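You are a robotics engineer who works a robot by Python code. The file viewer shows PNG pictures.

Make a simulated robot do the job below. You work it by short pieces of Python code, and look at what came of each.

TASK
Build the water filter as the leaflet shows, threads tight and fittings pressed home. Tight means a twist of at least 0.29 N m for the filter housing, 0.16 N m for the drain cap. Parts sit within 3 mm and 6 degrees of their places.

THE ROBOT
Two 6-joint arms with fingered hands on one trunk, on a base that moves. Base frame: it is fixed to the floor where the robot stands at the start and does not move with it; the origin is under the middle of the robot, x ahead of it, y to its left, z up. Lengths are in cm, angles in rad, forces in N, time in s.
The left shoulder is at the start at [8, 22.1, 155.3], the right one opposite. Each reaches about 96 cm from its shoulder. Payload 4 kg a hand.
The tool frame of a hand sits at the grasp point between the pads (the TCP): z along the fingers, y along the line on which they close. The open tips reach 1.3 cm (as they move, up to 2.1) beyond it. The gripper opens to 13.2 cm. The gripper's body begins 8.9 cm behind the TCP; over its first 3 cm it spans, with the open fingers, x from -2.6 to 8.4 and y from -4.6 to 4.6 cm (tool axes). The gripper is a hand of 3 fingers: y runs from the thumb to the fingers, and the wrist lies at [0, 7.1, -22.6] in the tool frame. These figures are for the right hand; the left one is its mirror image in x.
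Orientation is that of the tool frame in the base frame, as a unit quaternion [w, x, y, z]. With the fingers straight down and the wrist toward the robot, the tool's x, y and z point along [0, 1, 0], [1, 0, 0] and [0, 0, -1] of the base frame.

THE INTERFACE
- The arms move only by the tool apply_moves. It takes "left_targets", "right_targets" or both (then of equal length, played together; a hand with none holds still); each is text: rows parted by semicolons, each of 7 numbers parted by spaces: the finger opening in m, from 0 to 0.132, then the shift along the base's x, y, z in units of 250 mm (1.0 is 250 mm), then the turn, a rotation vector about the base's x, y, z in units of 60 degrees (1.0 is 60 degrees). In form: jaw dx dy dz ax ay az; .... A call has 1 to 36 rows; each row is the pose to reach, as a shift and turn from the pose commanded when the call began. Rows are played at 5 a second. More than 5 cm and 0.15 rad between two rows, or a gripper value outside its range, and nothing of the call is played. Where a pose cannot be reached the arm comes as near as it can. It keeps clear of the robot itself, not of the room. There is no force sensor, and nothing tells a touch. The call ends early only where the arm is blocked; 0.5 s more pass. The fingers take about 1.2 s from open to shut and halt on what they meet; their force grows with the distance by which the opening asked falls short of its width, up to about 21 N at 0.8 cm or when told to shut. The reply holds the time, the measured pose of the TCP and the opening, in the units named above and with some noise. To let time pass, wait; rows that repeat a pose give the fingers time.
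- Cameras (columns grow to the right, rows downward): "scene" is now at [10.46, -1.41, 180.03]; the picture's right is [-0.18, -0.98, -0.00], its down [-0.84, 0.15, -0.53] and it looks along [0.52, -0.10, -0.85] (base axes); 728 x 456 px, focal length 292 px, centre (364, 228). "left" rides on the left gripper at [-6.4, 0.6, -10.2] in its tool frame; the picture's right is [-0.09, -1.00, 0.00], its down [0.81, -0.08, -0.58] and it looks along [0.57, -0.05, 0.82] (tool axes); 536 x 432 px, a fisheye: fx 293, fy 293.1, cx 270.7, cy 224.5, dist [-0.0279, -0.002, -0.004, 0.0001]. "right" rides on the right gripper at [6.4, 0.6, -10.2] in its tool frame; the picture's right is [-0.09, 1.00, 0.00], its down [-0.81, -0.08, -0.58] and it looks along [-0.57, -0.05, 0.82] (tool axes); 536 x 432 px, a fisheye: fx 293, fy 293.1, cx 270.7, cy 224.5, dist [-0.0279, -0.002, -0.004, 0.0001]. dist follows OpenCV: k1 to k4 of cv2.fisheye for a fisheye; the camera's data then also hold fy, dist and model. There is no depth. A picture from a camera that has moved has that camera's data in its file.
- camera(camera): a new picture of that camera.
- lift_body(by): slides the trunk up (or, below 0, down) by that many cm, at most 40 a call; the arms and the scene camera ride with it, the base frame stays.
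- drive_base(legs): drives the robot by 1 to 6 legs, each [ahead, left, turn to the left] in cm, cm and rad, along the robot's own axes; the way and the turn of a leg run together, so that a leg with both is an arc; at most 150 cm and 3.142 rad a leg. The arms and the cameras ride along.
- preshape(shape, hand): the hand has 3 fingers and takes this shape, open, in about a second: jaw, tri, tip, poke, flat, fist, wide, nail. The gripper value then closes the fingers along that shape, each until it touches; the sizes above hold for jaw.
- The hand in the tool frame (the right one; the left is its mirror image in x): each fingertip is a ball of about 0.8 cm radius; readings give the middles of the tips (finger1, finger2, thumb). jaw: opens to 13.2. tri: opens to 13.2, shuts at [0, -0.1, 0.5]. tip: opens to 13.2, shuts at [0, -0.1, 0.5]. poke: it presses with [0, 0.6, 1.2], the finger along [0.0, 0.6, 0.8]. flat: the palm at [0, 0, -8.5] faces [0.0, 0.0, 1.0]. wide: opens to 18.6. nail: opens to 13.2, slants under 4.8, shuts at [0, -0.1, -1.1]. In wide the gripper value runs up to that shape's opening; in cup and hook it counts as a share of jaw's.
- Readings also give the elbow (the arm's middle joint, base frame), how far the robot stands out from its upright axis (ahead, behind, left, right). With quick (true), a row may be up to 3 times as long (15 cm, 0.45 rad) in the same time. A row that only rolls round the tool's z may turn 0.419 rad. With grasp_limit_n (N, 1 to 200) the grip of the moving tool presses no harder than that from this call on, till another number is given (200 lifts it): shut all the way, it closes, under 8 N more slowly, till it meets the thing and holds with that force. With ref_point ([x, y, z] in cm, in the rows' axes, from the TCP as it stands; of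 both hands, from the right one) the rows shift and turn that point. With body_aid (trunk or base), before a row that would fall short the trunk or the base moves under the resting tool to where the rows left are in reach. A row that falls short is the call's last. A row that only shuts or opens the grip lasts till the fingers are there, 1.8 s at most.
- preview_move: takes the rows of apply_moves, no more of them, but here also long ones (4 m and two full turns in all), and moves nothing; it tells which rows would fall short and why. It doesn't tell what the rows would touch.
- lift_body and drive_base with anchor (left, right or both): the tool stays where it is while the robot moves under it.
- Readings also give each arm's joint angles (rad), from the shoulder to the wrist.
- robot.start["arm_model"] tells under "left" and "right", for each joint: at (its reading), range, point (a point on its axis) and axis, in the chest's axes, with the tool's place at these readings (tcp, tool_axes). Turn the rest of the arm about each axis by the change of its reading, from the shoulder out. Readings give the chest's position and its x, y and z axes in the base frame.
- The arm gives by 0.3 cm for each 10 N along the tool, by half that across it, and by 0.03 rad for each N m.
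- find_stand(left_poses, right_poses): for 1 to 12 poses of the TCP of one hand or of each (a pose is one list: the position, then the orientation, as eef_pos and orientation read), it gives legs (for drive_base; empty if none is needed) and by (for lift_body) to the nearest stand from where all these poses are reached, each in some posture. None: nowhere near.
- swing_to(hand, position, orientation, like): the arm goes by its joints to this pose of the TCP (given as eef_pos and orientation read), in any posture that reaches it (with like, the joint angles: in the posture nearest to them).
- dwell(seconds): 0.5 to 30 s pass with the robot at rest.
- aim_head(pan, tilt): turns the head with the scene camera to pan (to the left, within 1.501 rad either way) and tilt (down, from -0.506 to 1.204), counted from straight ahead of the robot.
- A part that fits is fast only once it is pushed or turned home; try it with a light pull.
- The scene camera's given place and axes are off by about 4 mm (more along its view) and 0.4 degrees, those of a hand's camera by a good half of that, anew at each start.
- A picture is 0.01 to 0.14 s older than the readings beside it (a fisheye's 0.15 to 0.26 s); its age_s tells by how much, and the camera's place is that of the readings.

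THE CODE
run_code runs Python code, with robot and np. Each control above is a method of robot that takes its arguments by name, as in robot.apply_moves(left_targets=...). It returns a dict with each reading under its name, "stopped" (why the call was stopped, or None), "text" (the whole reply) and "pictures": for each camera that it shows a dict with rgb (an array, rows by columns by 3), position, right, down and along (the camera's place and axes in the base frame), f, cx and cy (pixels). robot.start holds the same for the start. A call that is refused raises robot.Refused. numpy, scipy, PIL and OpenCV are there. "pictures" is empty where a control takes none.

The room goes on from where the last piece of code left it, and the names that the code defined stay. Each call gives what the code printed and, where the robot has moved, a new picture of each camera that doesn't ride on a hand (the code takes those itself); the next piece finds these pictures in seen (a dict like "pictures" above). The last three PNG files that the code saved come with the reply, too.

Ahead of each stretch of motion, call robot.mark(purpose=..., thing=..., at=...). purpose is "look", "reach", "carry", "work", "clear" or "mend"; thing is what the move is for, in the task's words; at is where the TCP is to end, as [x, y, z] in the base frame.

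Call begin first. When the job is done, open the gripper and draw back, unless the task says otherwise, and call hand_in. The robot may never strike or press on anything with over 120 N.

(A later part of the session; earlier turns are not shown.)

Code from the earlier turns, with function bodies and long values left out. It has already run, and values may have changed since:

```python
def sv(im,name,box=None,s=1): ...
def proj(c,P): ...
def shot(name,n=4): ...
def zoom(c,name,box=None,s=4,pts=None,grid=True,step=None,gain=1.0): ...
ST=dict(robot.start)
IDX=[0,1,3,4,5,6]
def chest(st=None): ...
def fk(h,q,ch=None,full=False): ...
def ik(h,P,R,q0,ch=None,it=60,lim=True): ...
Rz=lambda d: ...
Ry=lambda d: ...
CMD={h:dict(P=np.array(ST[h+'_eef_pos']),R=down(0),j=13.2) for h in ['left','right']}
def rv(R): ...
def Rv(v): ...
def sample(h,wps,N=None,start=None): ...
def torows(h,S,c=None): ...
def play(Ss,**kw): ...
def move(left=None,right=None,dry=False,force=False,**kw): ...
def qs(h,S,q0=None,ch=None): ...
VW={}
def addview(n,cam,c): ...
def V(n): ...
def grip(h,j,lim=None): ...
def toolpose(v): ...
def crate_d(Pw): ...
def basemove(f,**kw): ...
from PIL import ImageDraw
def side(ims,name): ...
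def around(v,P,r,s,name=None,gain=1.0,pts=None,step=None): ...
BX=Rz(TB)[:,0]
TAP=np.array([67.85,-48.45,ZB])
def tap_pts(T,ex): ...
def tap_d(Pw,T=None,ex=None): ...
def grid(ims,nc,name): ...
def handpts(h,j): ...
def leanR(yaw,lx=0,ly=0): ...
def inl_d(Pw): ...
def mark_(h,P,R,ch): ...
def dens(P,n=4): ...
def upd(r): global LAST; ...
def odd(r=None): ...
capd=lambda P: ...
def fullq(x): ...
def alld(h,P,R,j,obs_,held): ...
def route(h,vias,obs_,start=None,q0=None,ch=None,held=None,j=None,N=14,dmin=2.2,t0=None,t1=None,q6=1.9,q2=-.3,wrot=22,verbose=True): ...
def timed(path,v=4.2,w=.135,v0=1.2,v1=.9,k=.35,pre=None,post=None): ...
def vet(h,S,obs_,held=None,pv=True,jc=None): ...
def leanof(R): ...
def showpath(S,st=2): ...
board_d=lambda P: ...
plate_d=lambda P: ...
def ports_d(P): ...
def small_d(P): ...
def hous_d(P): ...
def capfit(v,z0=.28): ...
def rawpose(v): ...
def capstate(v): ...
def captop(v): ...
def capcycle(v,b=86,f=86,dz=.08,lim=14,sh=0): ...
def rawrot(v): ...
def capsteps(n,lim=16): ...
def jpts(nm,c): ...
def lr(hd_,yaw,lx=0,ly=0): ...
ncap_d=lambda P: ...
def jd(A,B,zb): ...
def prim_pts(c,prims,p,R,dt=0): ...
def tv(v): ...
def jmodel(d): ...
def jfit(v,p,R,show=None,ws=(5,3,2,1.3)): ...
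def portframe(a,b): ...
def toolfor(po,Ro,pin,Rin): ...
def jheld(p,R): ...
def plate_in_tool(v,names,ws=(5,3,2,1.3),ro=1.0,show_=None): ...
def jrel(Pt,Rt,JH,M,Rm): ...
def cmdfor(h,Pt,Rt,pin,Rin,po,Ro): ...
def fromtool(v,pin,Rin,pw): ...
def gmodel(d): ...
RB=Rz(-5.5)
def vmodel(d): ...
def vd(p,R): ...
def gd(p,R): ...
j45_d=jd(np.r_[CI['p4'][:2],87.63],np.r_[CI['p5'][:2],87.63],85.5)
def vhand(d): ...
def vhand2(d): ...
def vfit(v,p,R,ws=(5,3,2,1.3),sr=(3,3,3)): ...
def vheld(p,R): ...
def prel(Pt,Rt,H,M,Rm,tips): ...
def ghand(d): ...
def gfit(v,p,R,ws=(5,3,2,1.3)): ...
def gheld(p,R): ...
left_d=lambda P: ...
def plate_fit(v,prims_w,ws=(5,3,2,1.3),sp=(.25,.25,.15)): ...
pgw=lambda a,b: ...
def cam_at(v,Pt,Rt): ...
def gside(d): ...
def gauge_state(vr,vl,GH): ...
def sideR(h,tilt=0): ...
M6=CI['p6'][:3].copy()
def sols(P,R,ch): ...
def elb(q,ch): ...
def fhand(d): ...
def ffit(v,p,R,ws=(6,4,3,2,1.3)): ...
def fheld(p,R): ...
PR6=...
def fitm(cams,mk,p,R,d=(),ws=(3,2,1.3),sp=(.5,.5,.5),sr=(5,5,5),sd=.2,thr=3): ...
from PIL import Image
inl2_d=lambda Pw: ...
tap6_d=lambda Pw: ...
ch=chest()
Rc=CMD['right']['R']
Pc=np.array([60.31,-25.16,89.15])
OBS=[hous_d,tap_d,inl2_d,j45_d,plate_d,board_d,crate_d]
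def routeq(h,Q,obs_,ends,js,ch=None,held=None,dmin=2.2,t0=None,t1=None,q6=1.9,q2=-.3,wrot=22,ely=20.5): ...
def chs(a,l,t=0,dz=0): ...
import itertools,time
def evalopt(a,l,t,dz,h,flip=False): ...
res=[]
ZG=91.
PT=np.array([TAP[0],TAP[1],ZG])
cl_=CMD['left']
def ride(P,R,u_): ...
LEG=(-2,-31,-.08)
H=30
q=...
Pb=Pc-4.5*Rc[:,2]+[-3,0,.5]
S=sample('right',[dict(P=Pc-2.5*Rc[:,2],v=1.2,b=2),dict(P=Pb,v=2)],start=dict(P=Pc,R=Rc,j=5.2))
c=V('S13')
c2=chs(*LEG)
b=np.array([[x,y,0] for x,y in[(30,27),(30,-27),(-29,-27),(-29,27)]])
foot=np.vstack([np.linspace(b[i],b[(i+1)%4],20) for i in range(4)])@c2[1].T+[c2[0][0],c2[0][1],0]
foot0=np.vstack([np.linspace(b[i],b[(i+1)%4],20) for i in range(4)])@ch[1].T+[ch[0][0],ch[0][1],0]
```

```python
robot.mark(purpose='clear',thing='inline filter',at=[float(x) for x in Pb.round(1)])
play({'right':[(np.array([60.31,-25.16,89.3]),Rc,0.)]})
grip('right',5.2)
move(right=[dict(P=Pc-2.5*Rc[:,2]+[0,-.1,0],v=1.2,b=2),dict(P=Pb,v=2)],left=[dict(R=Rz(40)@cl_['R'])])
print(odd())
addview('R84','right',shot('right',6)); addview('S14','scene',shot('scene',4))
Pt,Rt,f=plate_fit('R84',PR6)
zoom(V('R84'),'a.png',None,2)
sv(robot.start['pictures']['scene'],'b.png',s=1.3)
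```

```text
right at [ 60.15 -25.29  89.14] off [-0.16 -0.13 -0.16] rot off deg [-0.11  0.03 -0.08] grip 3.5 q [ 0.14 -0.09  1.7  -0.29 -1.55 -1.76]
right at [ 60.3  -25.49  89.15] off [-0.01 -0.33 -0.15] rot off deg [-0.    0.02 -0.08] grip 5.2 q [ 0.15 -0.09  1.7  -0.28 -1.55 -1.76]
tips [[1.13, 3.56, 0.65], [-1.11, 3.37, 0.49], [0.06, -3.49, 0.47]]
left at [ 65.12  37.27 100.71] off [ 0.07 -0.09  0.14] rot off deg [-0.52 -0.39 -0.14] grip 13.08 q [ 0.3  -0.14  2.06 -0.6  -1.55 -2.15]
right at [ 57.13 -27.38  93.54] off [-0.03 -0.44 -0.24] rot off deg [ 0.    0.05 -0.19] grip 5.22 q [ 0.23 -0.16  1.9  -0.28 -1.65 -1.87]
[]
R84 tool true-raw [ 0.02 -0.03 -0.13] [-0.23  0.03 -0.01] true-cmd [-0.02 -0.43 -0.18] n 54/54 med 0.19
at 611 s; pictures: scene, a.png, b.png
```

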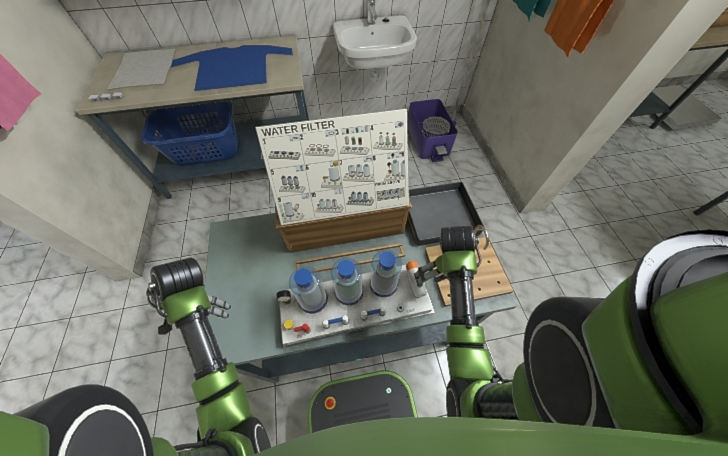

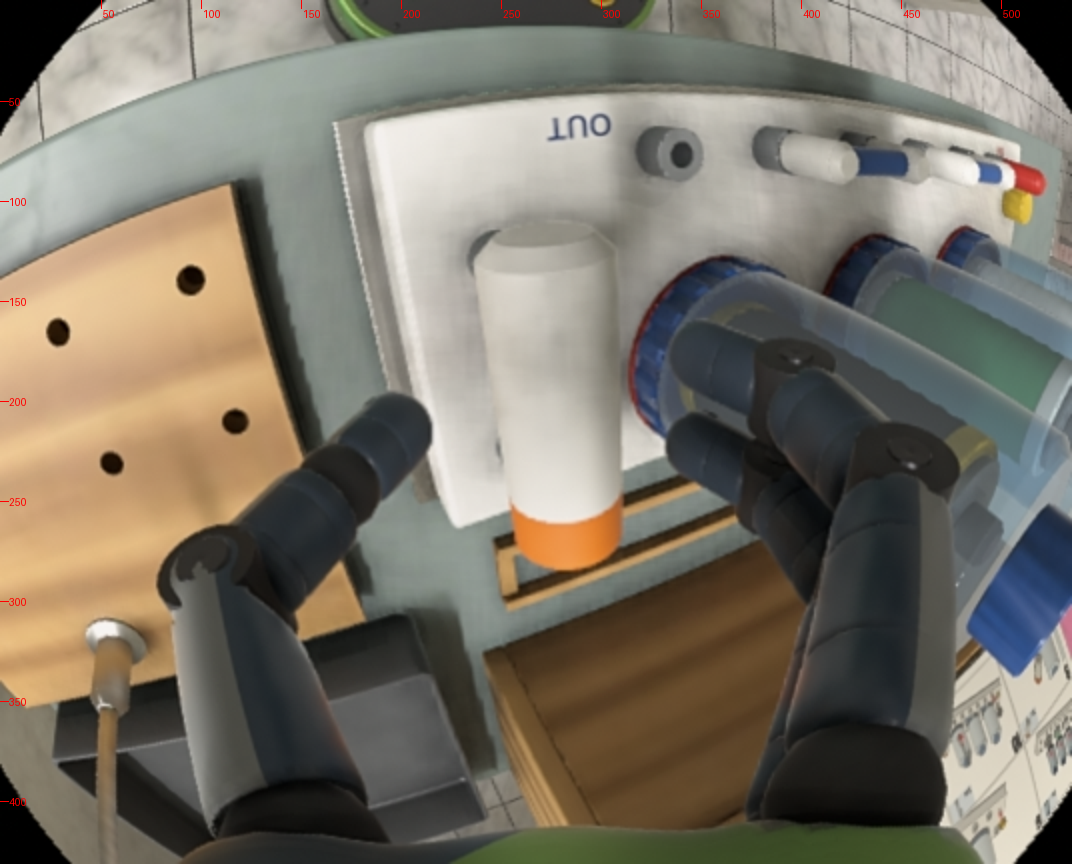

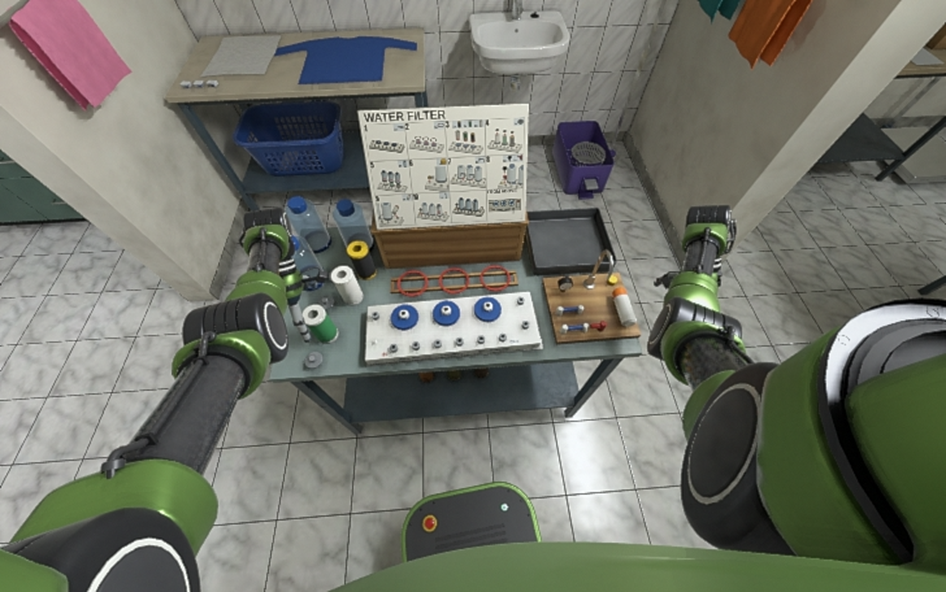

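```python
RT=sideR(H-5.5); RT6=sideR(H-4.4)
robot.mark(purpose='reach',thing='tap',at=[float(x) for x in PT.round(1)])
r=basemove(robot.drive_base,legs=[list(LEG)],anchor='left'); print(odd())
addview('R85','right',shot('right',6)); addview('S15','scene',shot('scene',6))
zoom(V('R85'),'a.png',None,2,pts=proj(V('R85'),tap_pts(TAP,BX)))
c=V('S15'); around(c,[60,-33,88],(90,60),6,'b.png',pts=proj(c,np.vstack([tap_pts(TAP,BX),M6])))
```

```text
[14.49, -25.67, -0.201] [14.54, -26.08, 152.78] [-78.1, 5.9]
left at [ 65.22  37.45 100.52] off [ 0.17  0.09 -0.05] rot off deg [-0.36 -0.06 -0.38] grip 13.09 q [ 0.99  0.39  1.41 -0.32 -1.18 -2.63]
right at [ 47.75 -60.14  93.59] off [ 0.03 -0.16  0.07] rot off deg [ 0.2   0.04 -0.19] grip 5.22 q [ 0.23 -0.16  1.9  -0.28 -1.65 -1.87]
[]
at 618 s; pictures: scene, a.png, b.png
```

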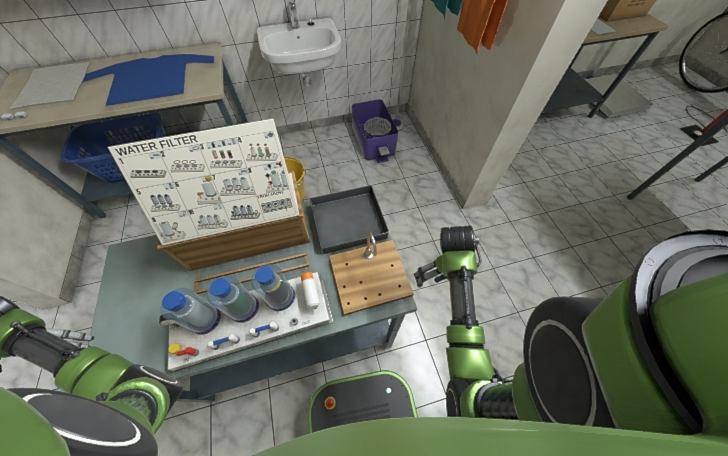

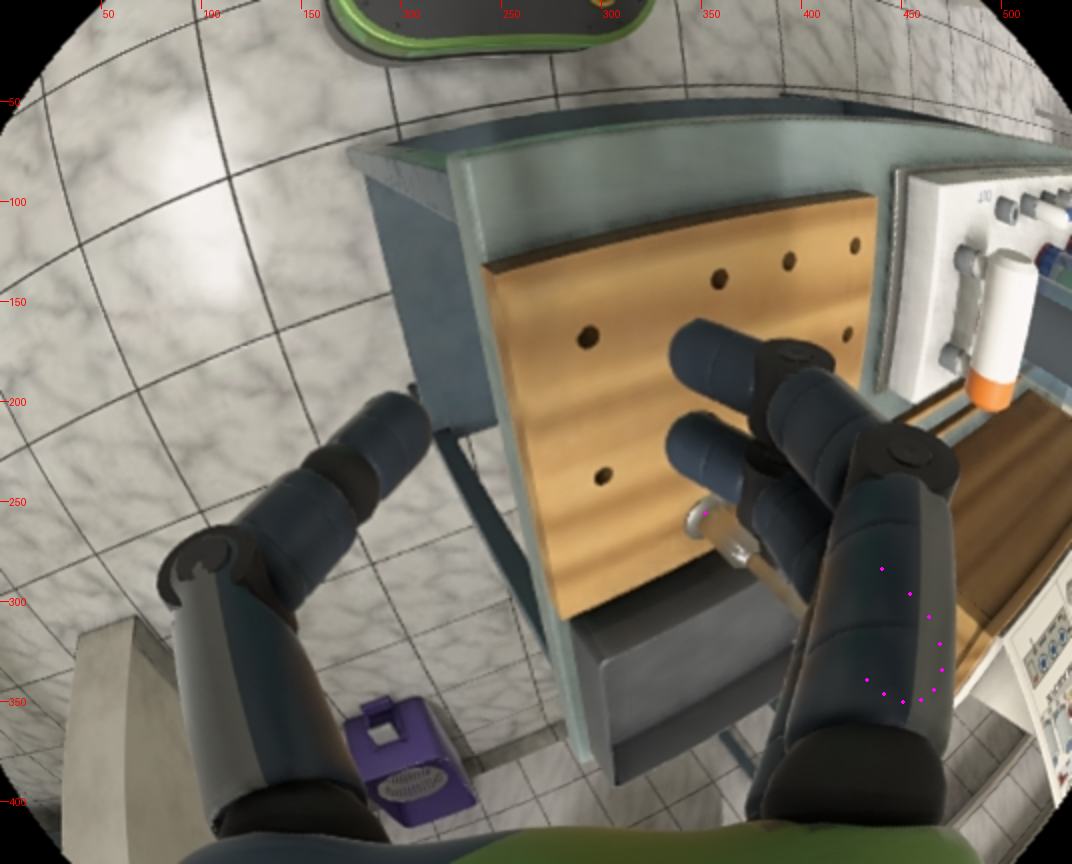

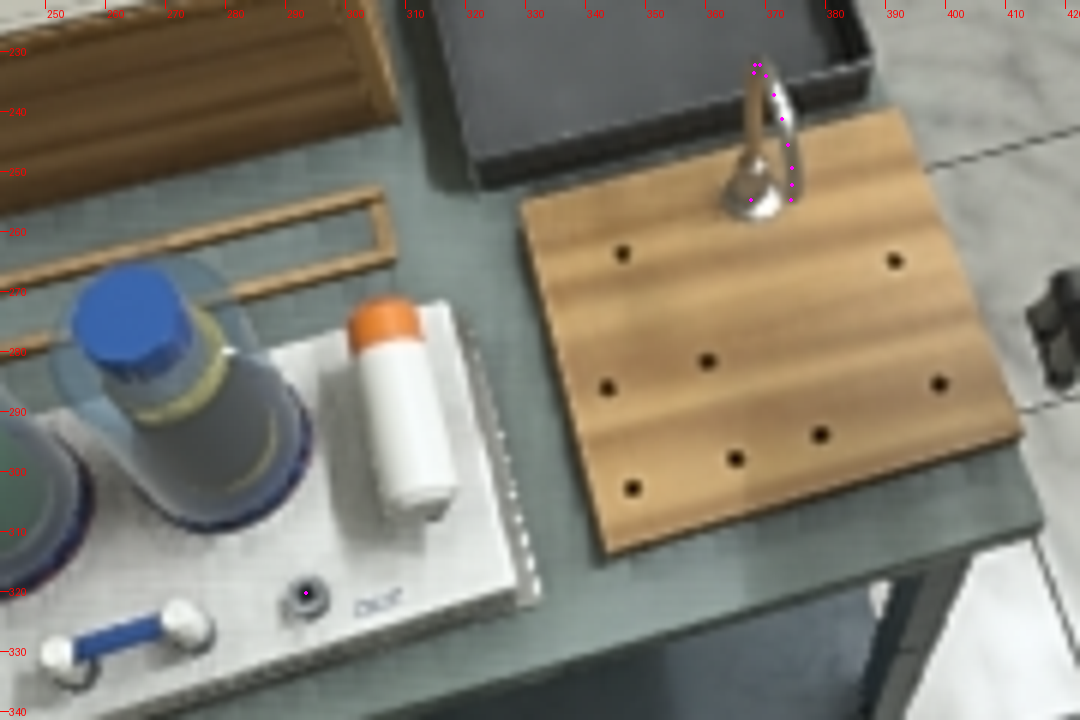

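```python
ch=chest(); print(evalopt(0,0,0,0,H)[1])
c=V('S13'); 
def ray(c,u,v): 
    d=np.array(c['along'])+np.array(c['right'])*(u-c['cx'])/c['f']+np.array(c['down'])*(v-c['cy'])/c['f']; return np.array(c['position']),d
o,d=ray(c,495/1.5,308/1.5); n=Rz(-6.2)@Ry(30)@[1,0,0]; P10=o+d*((np.array([92,-9.6,112])-o)@n)/(d@n); print(P10)
L=[]
for k in VW:
    try:
        cc=V(k); u=proj(cc,P10); dd=P10-np.array(cc['position']); 
        if 30<u[0]<cc['rgb'].shape[1]-30 and 30<u[1]<cc['rgb'].shape[0]-30 and dd@np.array(cc['along'])>0: L.append((np.linalg.norm(dd),k))
    except Exception as e: pass
L.sort(); print(L[:8])
side([around(k,P10,(2600/dist,2000/dist),480/(2*2600/dist)) for dist,k in L[:3]],'a.png')
Ppre=PT-6.5*RT[:,2]
OBS=[hous_d,tap_d,inl2_d,j45_d,plate_d,board_d,crate_d]
path=route('right',[(Ppre,RT)],OBS,j=(5.2,5.0),dmin=3,t1=-2*RT[:,2])
S=timed(path,v0=2,v1=1.2); showpath(S,3); print(vet('right',S,OBS)); print(qs('right',S)[::3])
```

```text
[[  0.35   0.16   0.68   1.5   -1.65  -0.73  16.77 -25.34]
 [  0.23   0.31   0.45   1.58  -1.56  -0.81  22.2  -25.48]
 [  0.23   0.17   0.8    1.58  -1.56  -0.6   17.25 -24.3 ]
 [  0.09  -0.22   1.33   1.64  -1.43  -0.46   3.22 -21.58]
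 [ -0.43  -0.41   1.51   1.92  -0.98  -0.58  -2.96 -26.84]
 [ -0.89  -0.23   1.35   2.3   -0.63  -0.83   4.49 -25.81]
 [ -0.89  -0.18   1.19   2.39  -0.7   -0.95   5.82 -24.19]
 [ -0.95  -0.31   1.32   2.47  -0.67  -1.01   3.14 -28.22]]
[ 86.92  -4.44 102.29]
[(np.float64(21.623040768497468), 'R3'), (np.float64(21.720505376993433), 'R2'), (np.float64(28.28616137609511), 'L10'), (np.float64(28.789869924325675), 'L24'), (np.float64(29.341357427233298), 'L23'), (np.float64(30.240388353218748), 'R1'), (np.float64(30.70680491634044), 'L42s'), (np.float64(31.067925620250147), 'L42')]
   [ 48.06 -59.74  93.38] yaw 78 lean [ -4. -25.] j 5.2
   [ 50.07 -58.29  92.63] yaw 57 lean [ -9. -39.] j 5.2
   [ 52.07 -56.89  92.  ] yaw 28 lean [-17. -50.] j 5.1
   [ 54.09 -55.52  91.51] yaw -4 lean [-27. -54.] j 5.1
   [ 56.16 -54.19  91.24] yaw -30 lean [-38. -49.] j 5.1
   [ 58.46 -52.86  91.1 ] yaw -49 lean [-51. -39.] j 5.0
   [ 61.38 -51.4   91.01] yaw -63 lean [-63. -27.] j 5.0
20 rows; q2 min -0.13 q4 min 0.73 |q6| max 1.90 q7 -1.85..-0.72 err 0.000 clear [27.08  2.61 19.58 34.33 18.74  4.85 26.19]
every row is in reach
True
[[ 0.24 -0.13  1.86 -0.24 -1.68 -1.85  0.  ]
 [ 0.34 -0.03  1.68 -0.02 -1.82 -1.67  0.  ]
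 [ 0.42  0.04  1.48  0.23 -1.89 -1.47  0.  ]
 [ 0.48  0.09  1.27  0.49 -1.9  -1.27  0.  ]
 [ 0.51  0.12  1.07  0.76 -1.87 -1.08  0.  ]
 [ 0.49  0.13  0.89  1.06 -1.81 -0.9   0.  ]
 [ 0.41  0.13  0.75  1.41 -1.7  -0.74  0.  ]]
at 618 s; pictures: scene, a.png
```

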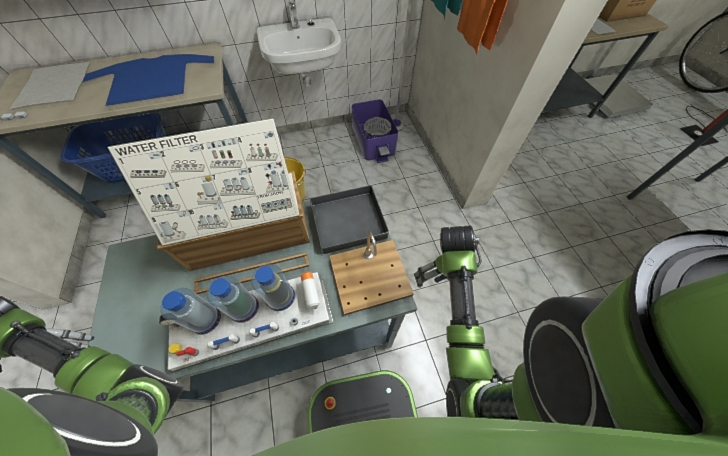

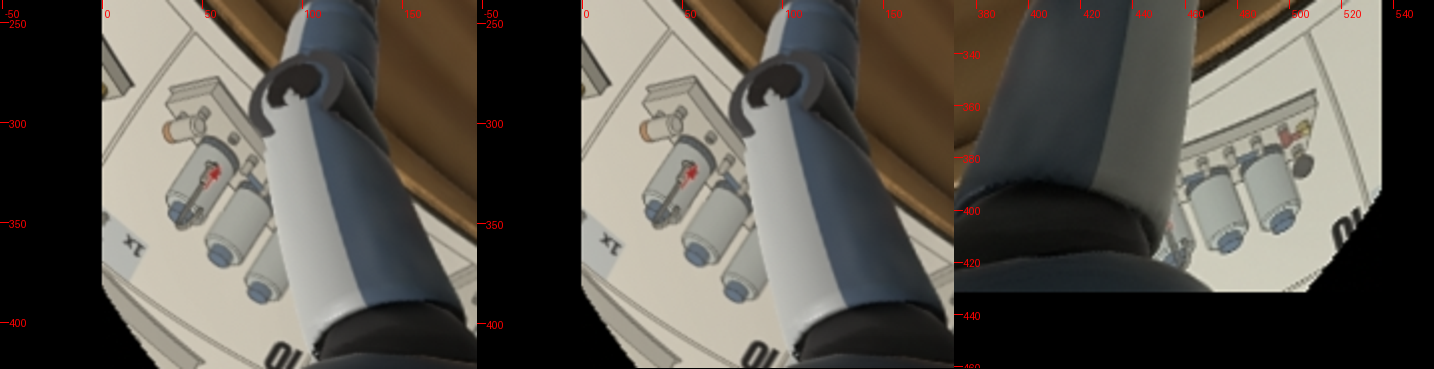

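```python
Ml=Rz(-6.2)@Ry(30); eu=-Ml[:,1]; ev=Ml[:,2]
def rect(k,C,w=5.5,h=4.5,s=42):
    cc=V(k); U,Vv=np.meshgrid(np.arange(-w,w,1/s),np.arange(h,-h,-1/s)); Pw=C+U.reshape(-1,1)*eu+Vv.reshape(-1,1)*ev
    uv=proj(cc,Pw).reshape(U.shape+(2,)).astype(np.float32)
    import cv2
    I=Image.fromarray(cv2.remap(cc['rgb'],uv[...,0],uv[...,1],cv2.INTER_CUBIC)); ImageDraw.Draw(I).text((5,5),k,fill='red'); return I
def bestv(C,n=3):
    L=[]
    for k in VW:
        try:
            cc=V(k); pts=np.array([C+a*eu+b*ev for a in(-3,0,3) for b in(-2,0,2)]); u=proj(cc,pts); dd=C-np.array(cc['position'])
            if (u>5).all() and (u[:,0]<cc['rgb'].shape[1]-5).all() and (u[:,1]<cc['rgb'].shape[0]-5).all() and dd@np.array(cc['along'])>0:
                px=cc['rgb'][u[:,1].astype(int),u[:,0].astype(int)].astype(float)
                if (px.mean(1)>105).mean()>.75 and np.median(np.ptp(px,axis=1))<45: L.append((np.linalg.norm(dd)/np.sqrt(abs(dd@Ml[:,0])/np.linalg.norm(dd)),k))
        except Exception as e: pass
    L.sort(); return L[:n]
for i,nm in enumerate('abc'):
    C=P10+eu*10.3*i; L=bestv(C); print(L); side([rect(k,C) for _,k in L],nm+'.png')
```

```text
[(np.float64(22.143818151255264), 'R3'), (np.float64(22.230084692586303), 'R2'), (np.float64(31.4053800971136), 'R1')]
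[(np.float64(30.53112802230021), 'R1'), (np.float64(33.61190843271353), 'L42s'), (np.float64(34.03698577126006), 'L42')]
[(np.float64(33.07052449747305), 'L35'), (np.float64(50.19959057420112), 'L41'), (np.float64(53.9448471679436), 'R22')]
at 618 s; pictures: a.png, b.png, c.png
```

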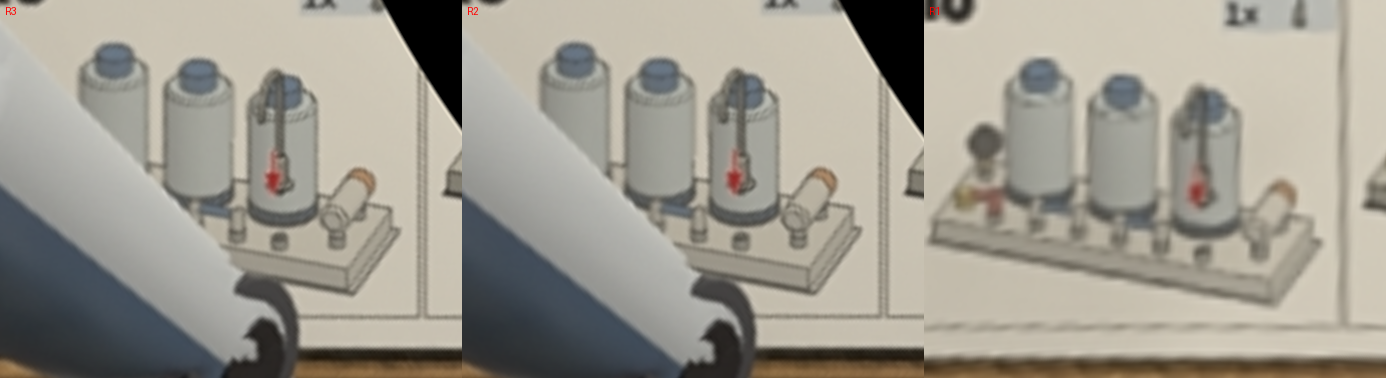

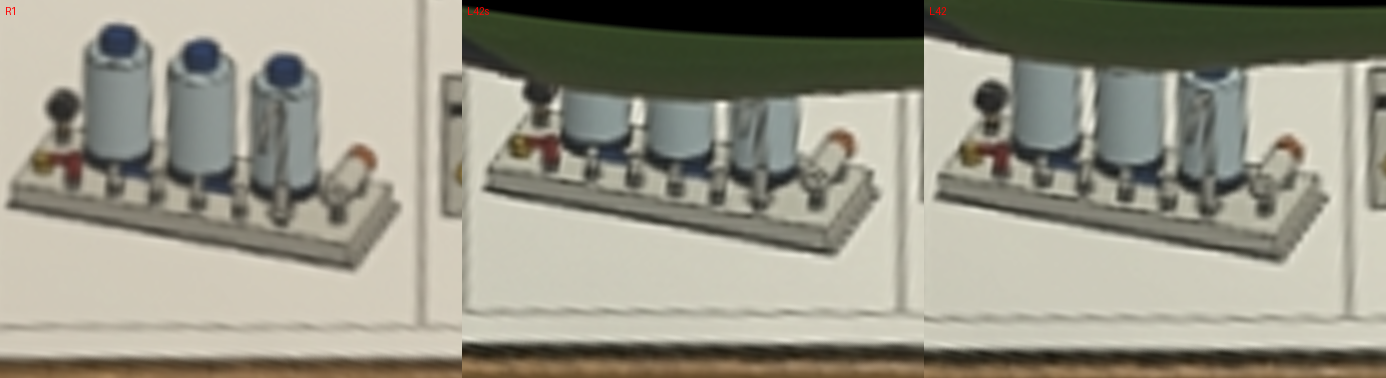

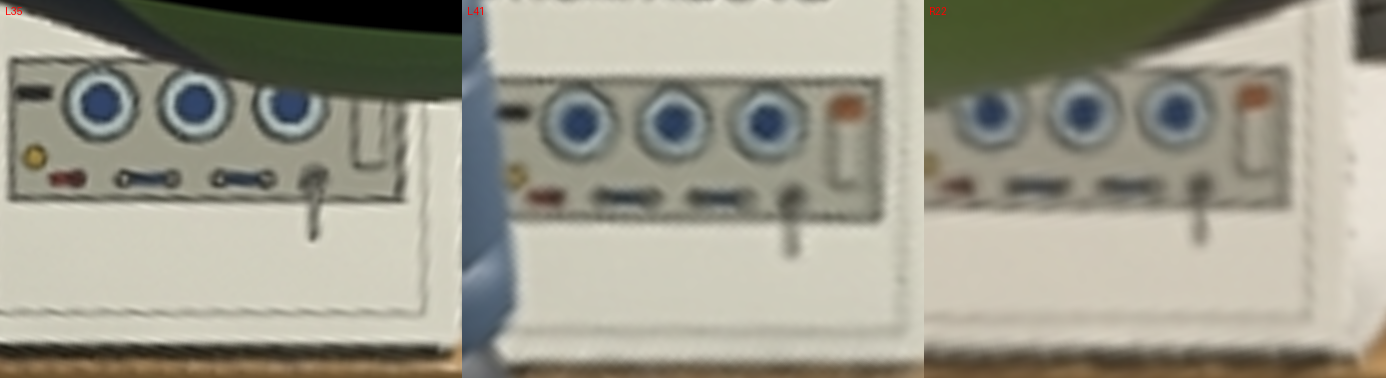

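```python
ZG=91.5; PT=np.array([TAP[0],TAP[1],ZG]); PT6=np.array([M6[0],M6[1],ZG+3.7]); Ppre=PT-5.5*RT[:,2]
path=route('right',[(Ppre,RT)],OBS,j=(5.2,5.0),dmin=3,t1=-2*RT[:,2],q6=1.87)
S=timed(path,v0=2,v1=1.2); ok=vet('right',S,OBS)
r=robot.preview_move(right_targets=torows('right',S+[(PT-[0,0,d],RT,5.) for d in(0,.4,.8,1.2,1.6,2.)])); print(len(S),odd(r)[0])
if ok:
    play({'right':S}); print(odd(),ST['chest position'])
    addview('R86','right',shot('right',8))
    zoom(V('R86'),'a.png',None,2,pts=proj(V('R86'),np.vstack([tap_pts(TAP,BX),np.linspace(TAP,TAP+[0,0,15],16)])))
```

```text
20 rows; q2 min -0.13 q4 min 0.75 |q6| max 1.87 q7 -1.85..-0.69 err 0.000 clear [26.55  2.05 19.16 34.03 18.48  5.29 25.22]
every row is in reach
20 right hand would fall short: row 26 (row 26: the arm is stretched; short by 0.4 cm and 0.0 rad; the last pose is in reach with the trunk moved by -10.0 cm; with body_aid the robot looks for a place from which the rows are in reach)
right at [ 62.76 -50.81  91.51] off [-0.09 -0.08  0.01] rot off deg [-0.07  0.32 -0.  ] grip 4.93 q [ 0.37  0.11  0.79  1.49 -1.66 -0.67]
[] [14.59, -26.06, 152.78]
at 623 s; pictures: scene, a.png
```

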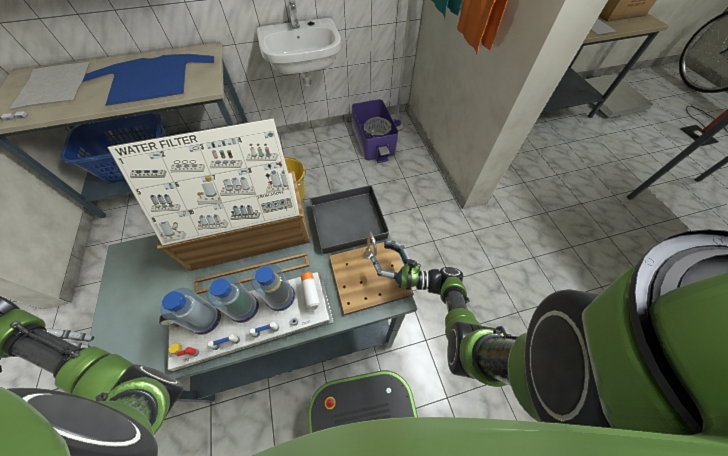

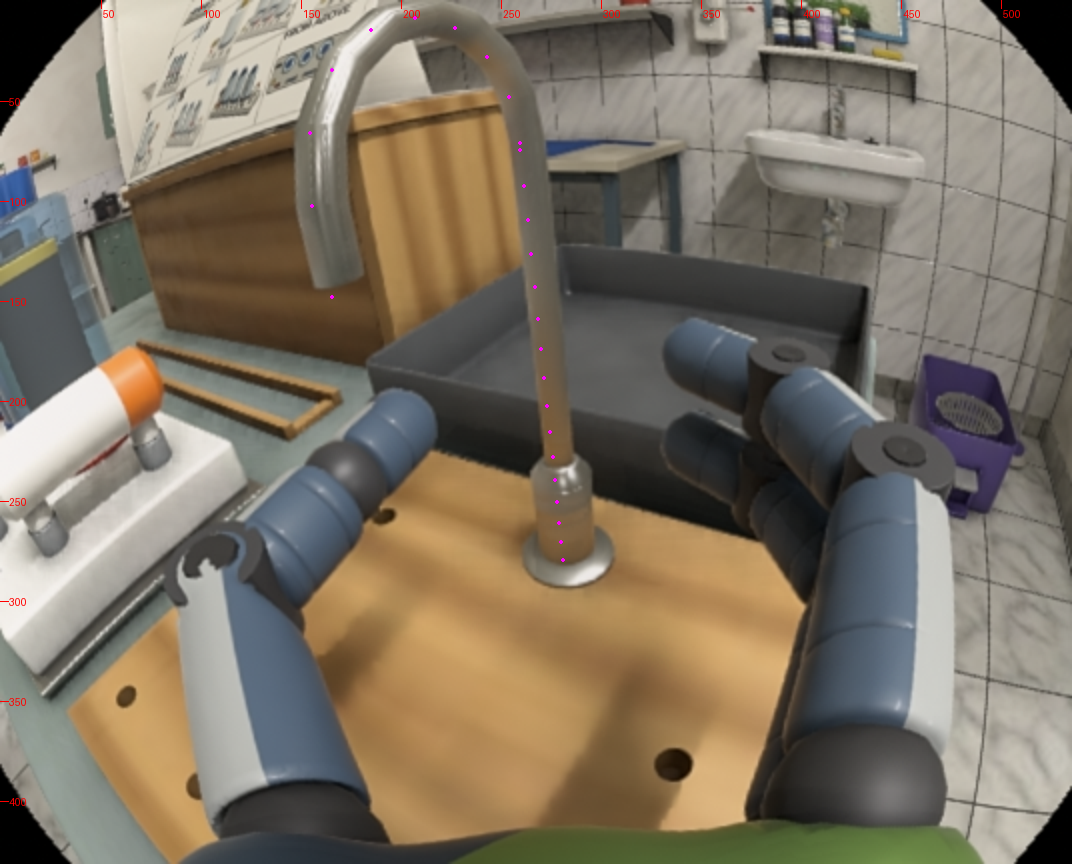

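```python
c=V('R86')
side([zoom(c,None,(135,0,290,160),5),zoom(c,None,(245,200,325,310),7)],'a.png')
side([around('R67',TAP+[0,0,2],(45,60),6),around('R84',TAP+[0,0,3],(35,60),6),around('R61',TAP+[0,0,3],(45,60),6)],'b.png')
```

```text
at 623 s; pictures: a.png, b.png
```

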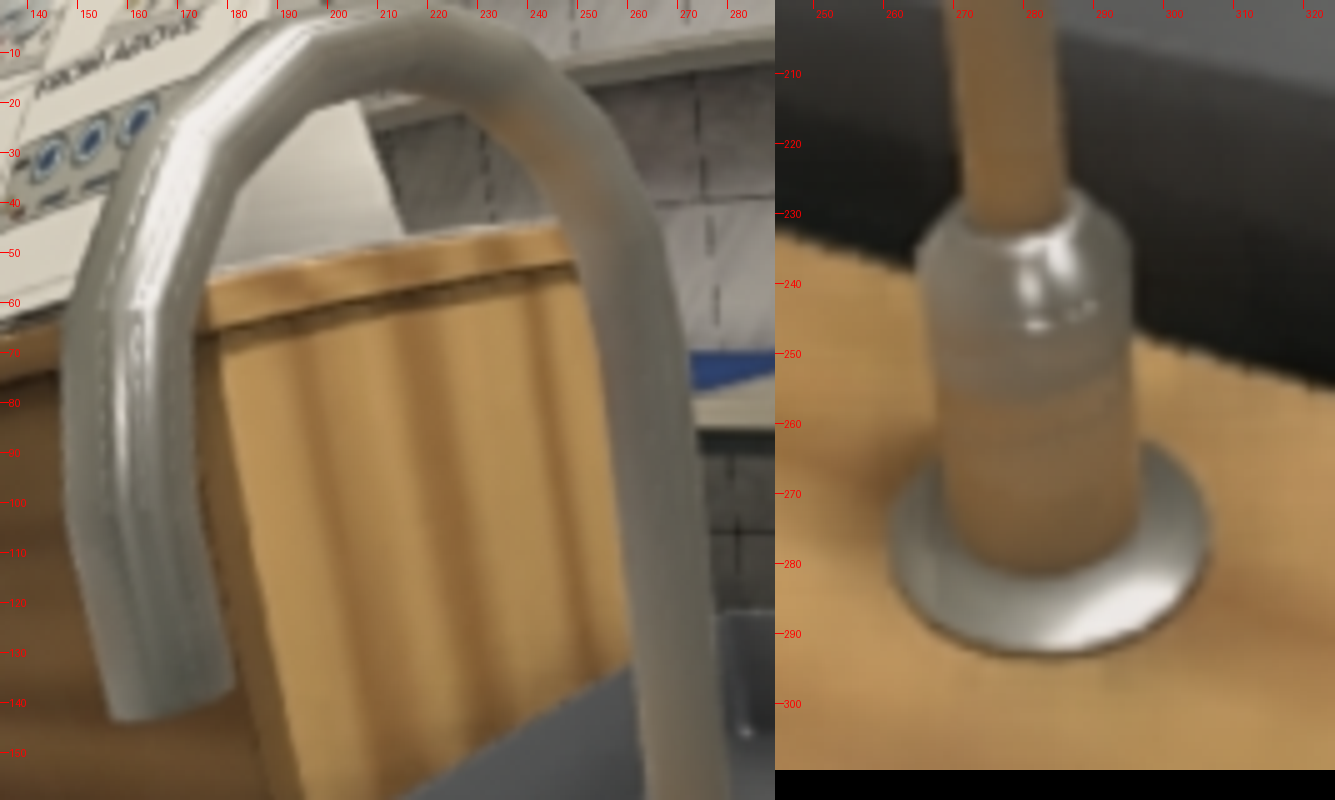

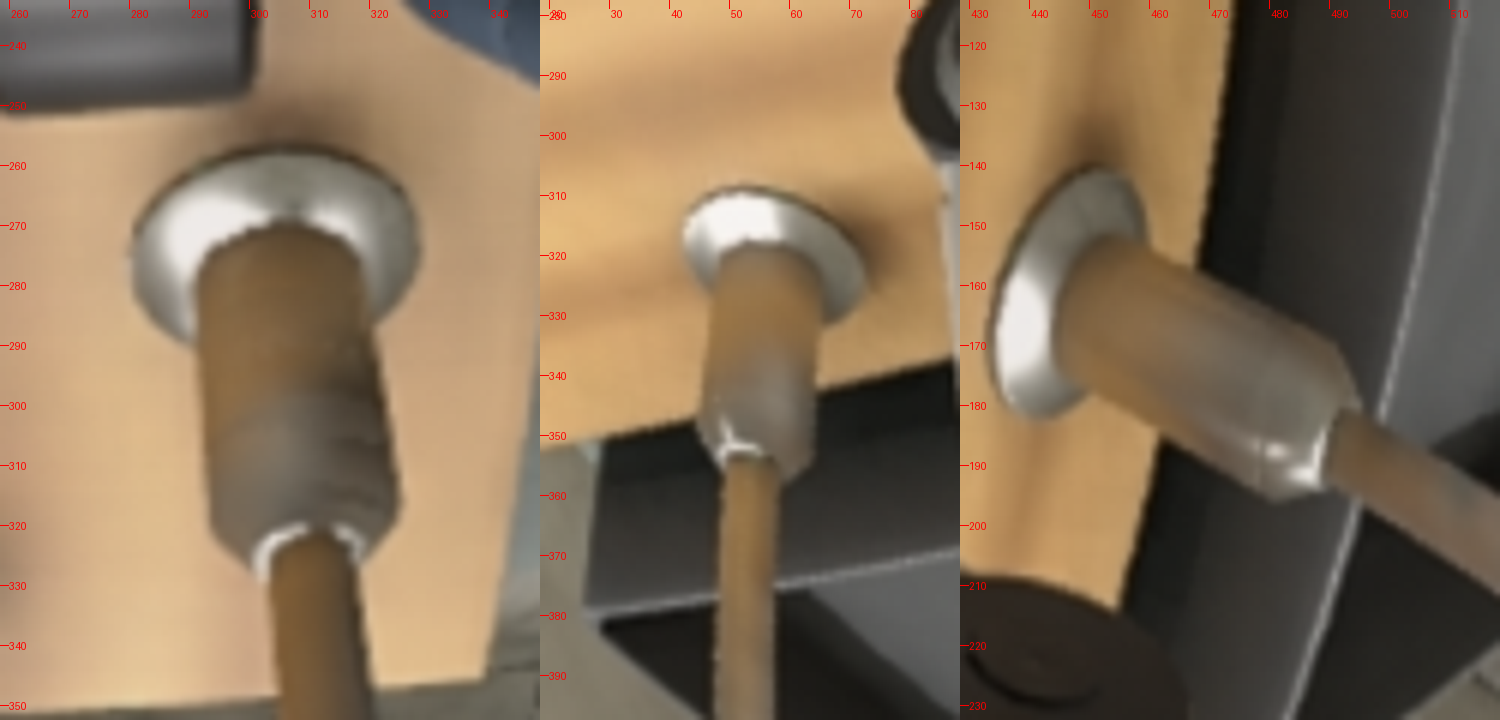

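```python
def tapmodel(d,az,parts='fbras',rz=((5.6,14.6),),fl=None):
    """az: azimuth (deg, tap frame) from the tap toward the camera"""
    rf,zf,rb,zb,rr,zc,ra,le=d; pr=[]
    if 'f' in parts: pr+=[('cir',[0,0,zf],rf,(az-110,az+110) if fl is None else fl,22),('cir',[0,0,zb],rb,(az-70,az+70),9)]
    if 'b' in parts: pr+=[('cyl',[0,0,1.3],[0,0,3.9],rb,k,7) for k in(0,1)]
    if 'r' in parts: pr+=[('cyl',[0,0,a],[0,0,b],rr,k,int((b-a)*1.6)+2) for k in(0,1) for a,b in rz]
    a=np.linspace(0,np.pi,9); A=np.stack([-ra+ra*np.cos(a),0*a,zc+ra*np.sin(a)],1)
    if 'a' in parts: pr+=[('cyl',A[i]*.75+A[i+1]*.25,A[i]*.25+A[i+1]*.75,rr,k,3) for i in (0,1,5,6,7) for k in(0,1)]
    if 's' in parts: pr+=[('cyl',[-2*ra,0,zc-.2],[-2*ra,0,zc-le+.2],rr,k,5) for k in(0,1)]+[('cir',[-2*ra,0,zc-le],rr,(az-40,az+70),6)]
    return pr
def azof(c,p,R): d=R.T@(np.array(c['position'])-p); return np.degrees(np.arctan2(d[1],d[0]))
T0=np.array([67.78,-48.55,81.8]); TD=np.array([1.7,.15,1.05,.6,.5,15.1,3.5,1.5])
vs=['R86','R61','R67','R84']; cams=[V(v) for v in vs]; az=[azof(c,T0,RB) for c in cams]
mk=lambda d:[tapmodel(d,az[0]),tapmodel(d,az[1],'fbr',((5.6,8),)),tapmodel(d,az[2],'fbr',((5.6,9),)),tapmodel(d,az[3],'fbr',((5.6,9),))]
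ft=fitm(cams,mk,T0,RB,TD,ws=(6,4,3,2),sp=(.3,.3,.08),sr=(1,1,3),sd=.15)
print(ft[0],np.degrees(rv(ft[1])),ft[2],ft[4])
side([zoom(cams[0],None,(135,0,320,300),3,pts=ft[5][0])]+[around(v,T0+[0,0,3],(40,70),4,pts=ft[5][i+1]) for i,v in enumerate(vs[1:])],'a.png')
TD=ft[2]
P,R=toolpose('R86'); ct=tv('R86'); p0=R.T@(ft[0]-P); R0_=R.T@ft[1]
f86=fitm(ct,lambda d:tapmodel(TD,az[0]),p0,R0_,[],ws=(4,3,2,1.3),sp=(.3,.3,.3),sr=(1,1,3))
print('tool frame',p0,f86[0],np.degrees(rv(R0_.T@f86[1])),f86[4]); print('world',P+R@f86[0],np.degrees(rv(R@f86[1])),'tool',P,P-CMD['right']['P'])
```

```text
[ 68.02 -48.61  81.79] [ 0.02 -0.13 -5.47] [ 1.79  0.2   1.04  0.48  0.48 15.14  3.51  1.48] n 284/296 med 0.32
tool frame [-9.65  0.11  5.7 ] [-9.64  0.11  5.76] [ 0.11 -0.14 -0.07] n 116/123 med 0.14
world [ 68.08 -48.58  81.81] [ 0.13 -0.28 -5.55] tool [ 62.83 -50.87  91.47] [-0.02 -0.13 -0.03]
at 623 s; pictures: a.png
```

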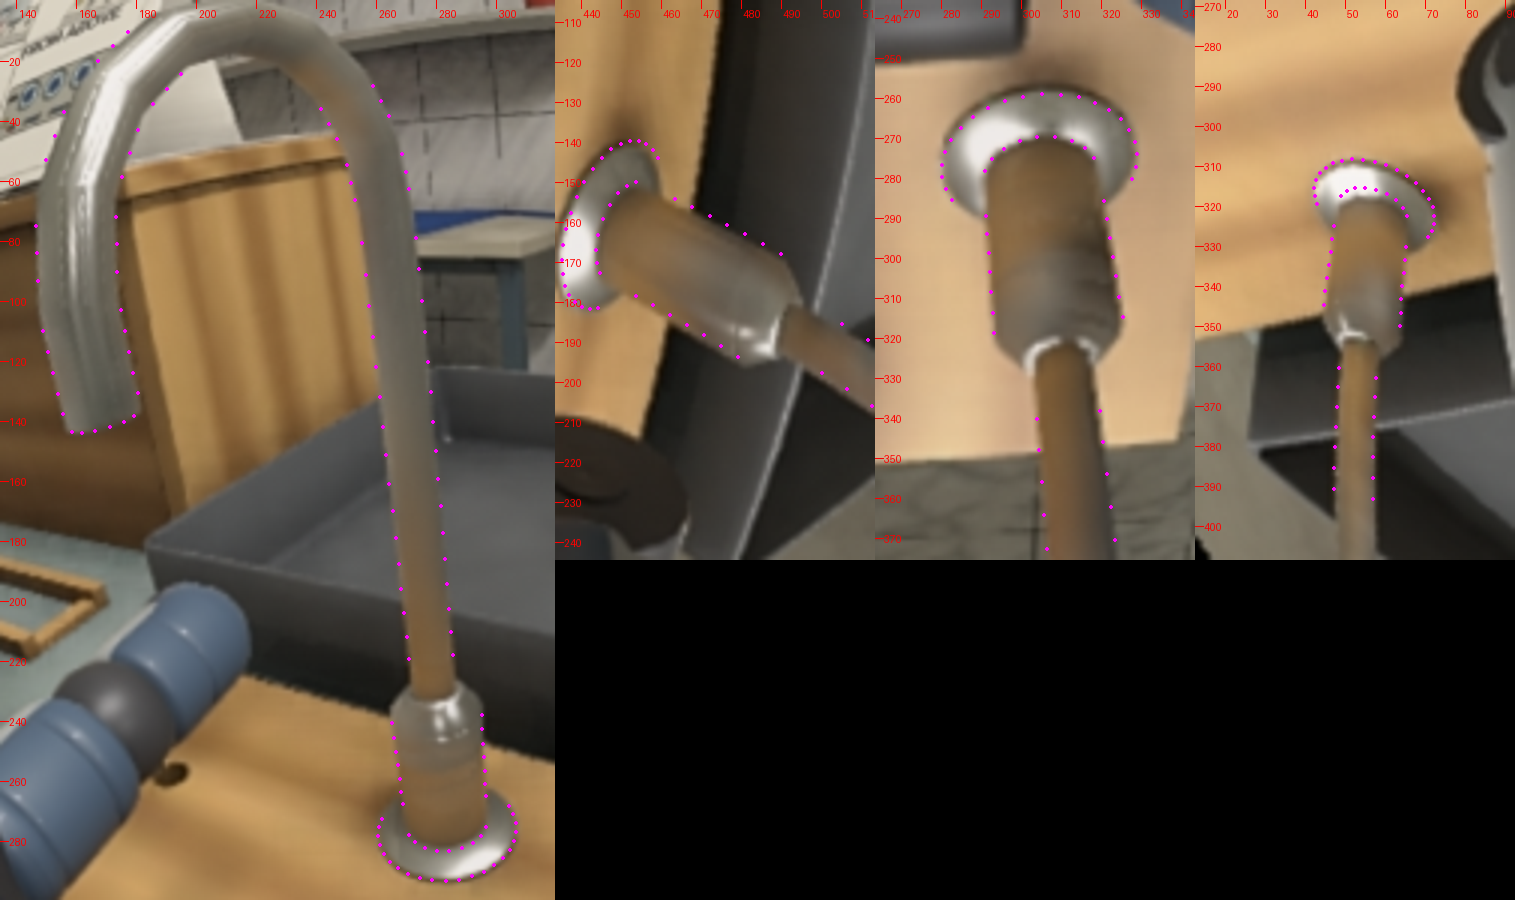

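```python
def riser_at_grip(f): 
    p,Rm=f[0],f[1]; return p+Rm[:,2]*(-p[0]/Rm[0,2])
g=riser_at_grip(f86); print(g)
Pg=CMD['right']['P']+RT@(g-[0,-.05,.42])
robot.mark(purpose='reach',thing='tap',at=[float(x) for x in Pg.round(1)])
move(right=[dict(P=Pg,j=3.0,v=1.3)]); print(odd(),ST['right_fingertips'])
addview('R87','right',shot('right',8)); ct=tv('R87')
p1=f86[0]-(g-[0,-.05,.42]); az1=azof(ct,p1,f86[1])
f87=fitm(ct,lambda d:tapmodel(TD,az1,'fbras',((5.6,7.5),(11.5,14.6))),p1,f86[1],[],ws=(6,4,3,2,1.3),sp=(.3,.3,.3),sr=(1,1,3))
print(p1,f87[0],np.degrees(rv(f86[1].T@f87[1])),f87[4],'riser',riser_at_grip(f87))
zoom(ct,'a.png',None,2,pts=f87[5][0])
```

```text
[0.   0.11 5.67]
right at [ 67.56 -48.91  91.56] off [-0.13 -0.21  0.06] rot off deg [-0.23  0.28 -0.  ] grip 2.94 q [ 0.25  0.23  0.62  1.57 -1.57 -0.72]
[] [[1.18, 2.22, 0.41], [-1.22, 2.23, 0.52], [0.01, -2.45, 0.32]]
[-9.64 -0.05  0.51] [-9.77 -0.09  0.56] [-0.04  0.14 -0.14] n 106/113 med 0.26 riser [ 0.   -0.07  0.5 ]
at 625 s; pictures: scene, a.png
```

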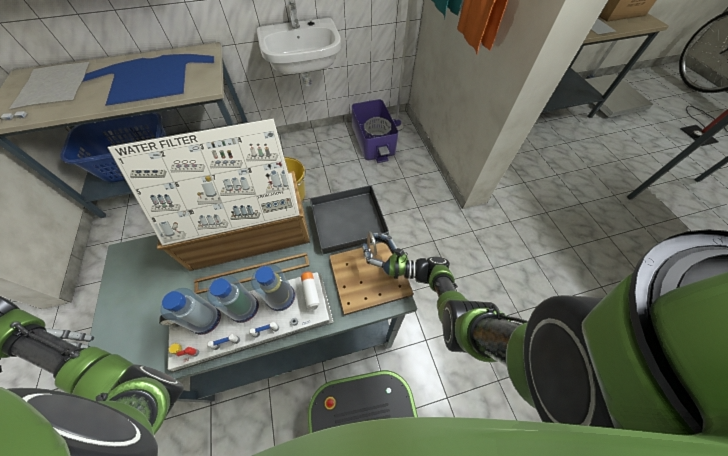

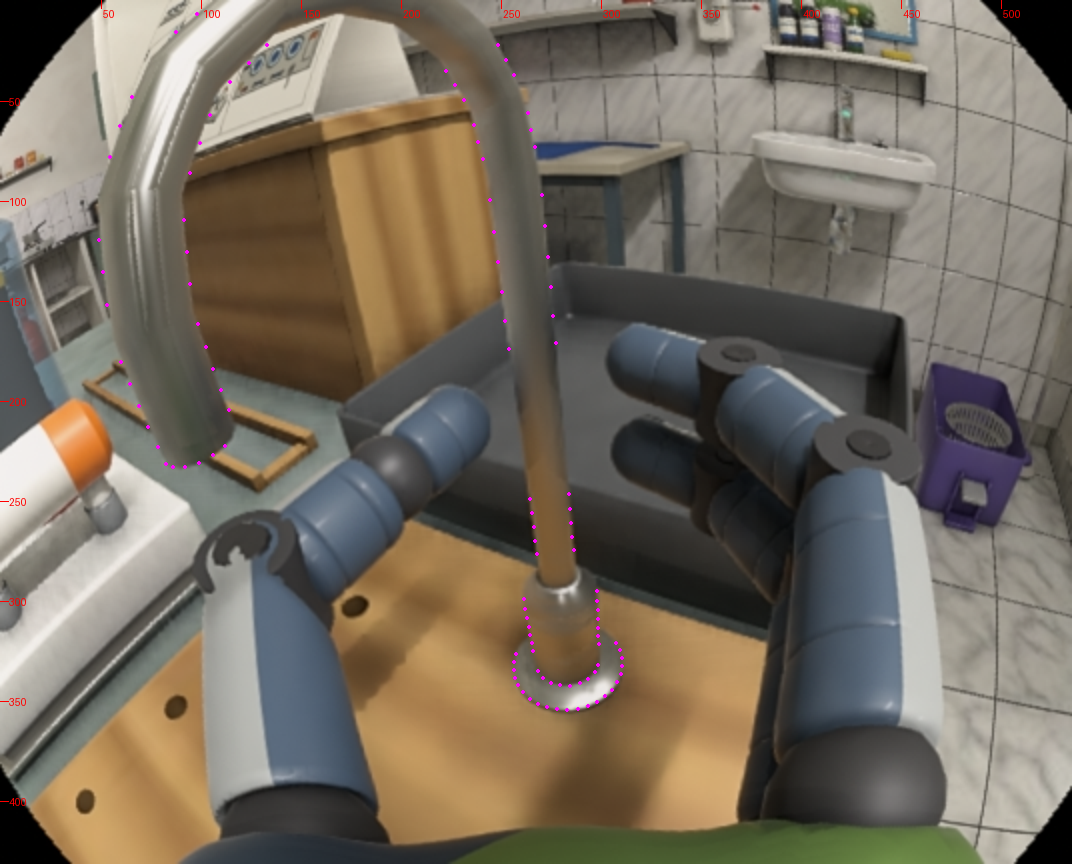

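```python
play({'right':[(CMD['right']['P']+.13*RT[:,2],RT,1.9)]},grasp_limit_n=12)
grip('right',0,12)
addview('R88','right',shot('right',8)); ct=tv('R88')
RZ=((5.6,7.0),(12.0,14.6))
f88=fitm(ct,lambda d:tapmodel(TD,az1,'fbras',RZ),f87[0]-[0,0,.13],f87[1],[],ws=(8,5,3,2,1.3),sp=(.3,.3,.3),sr=(2,2,5))
print(f88[0],np.degrees(rv(f87[1].T@f88[1])),f88[4],'riser',riser_at_grip(f88))
P,R=toolpose('R88'); print('world',P+R@f88[0],np.degrees(rv(R@f88[1])))
zoom(ct,'a.png',None,2,pts=f88[5][0])
```

```text
right at [ 67.8  -48.77  91.69] off [-0.01 -0.12  0.19] rot off deg [-0.23  0.28 -0.  ] grip 2.04 q [ 0.24  0.23  0.62  1.57 -1.57 -0.72]
right at [ 67.8  -48.77  91.7 ] off [-0.01 -0.12  0.2 ] rot off deg [-0.23  0.28 -0.  ] grip 0.51 q [ 0.24  0.23  0.62  1.57 -1.57 -0.72]
tips [[1.2, 0.91, 0.51], [-1.19, 1.0, 0.56], [-0.05, -1.14, 0.4]]
[-9.73 -0.02  0.44] [ 0.82 -0.75 -1.96] n 100/111 med 0.23 riser [0.   0.05 0.19]
world [ 68.19 -48.69  81.88] [ 0.82 -0.88 -7.67]
at 627 s; pictures: scene, a.png
```

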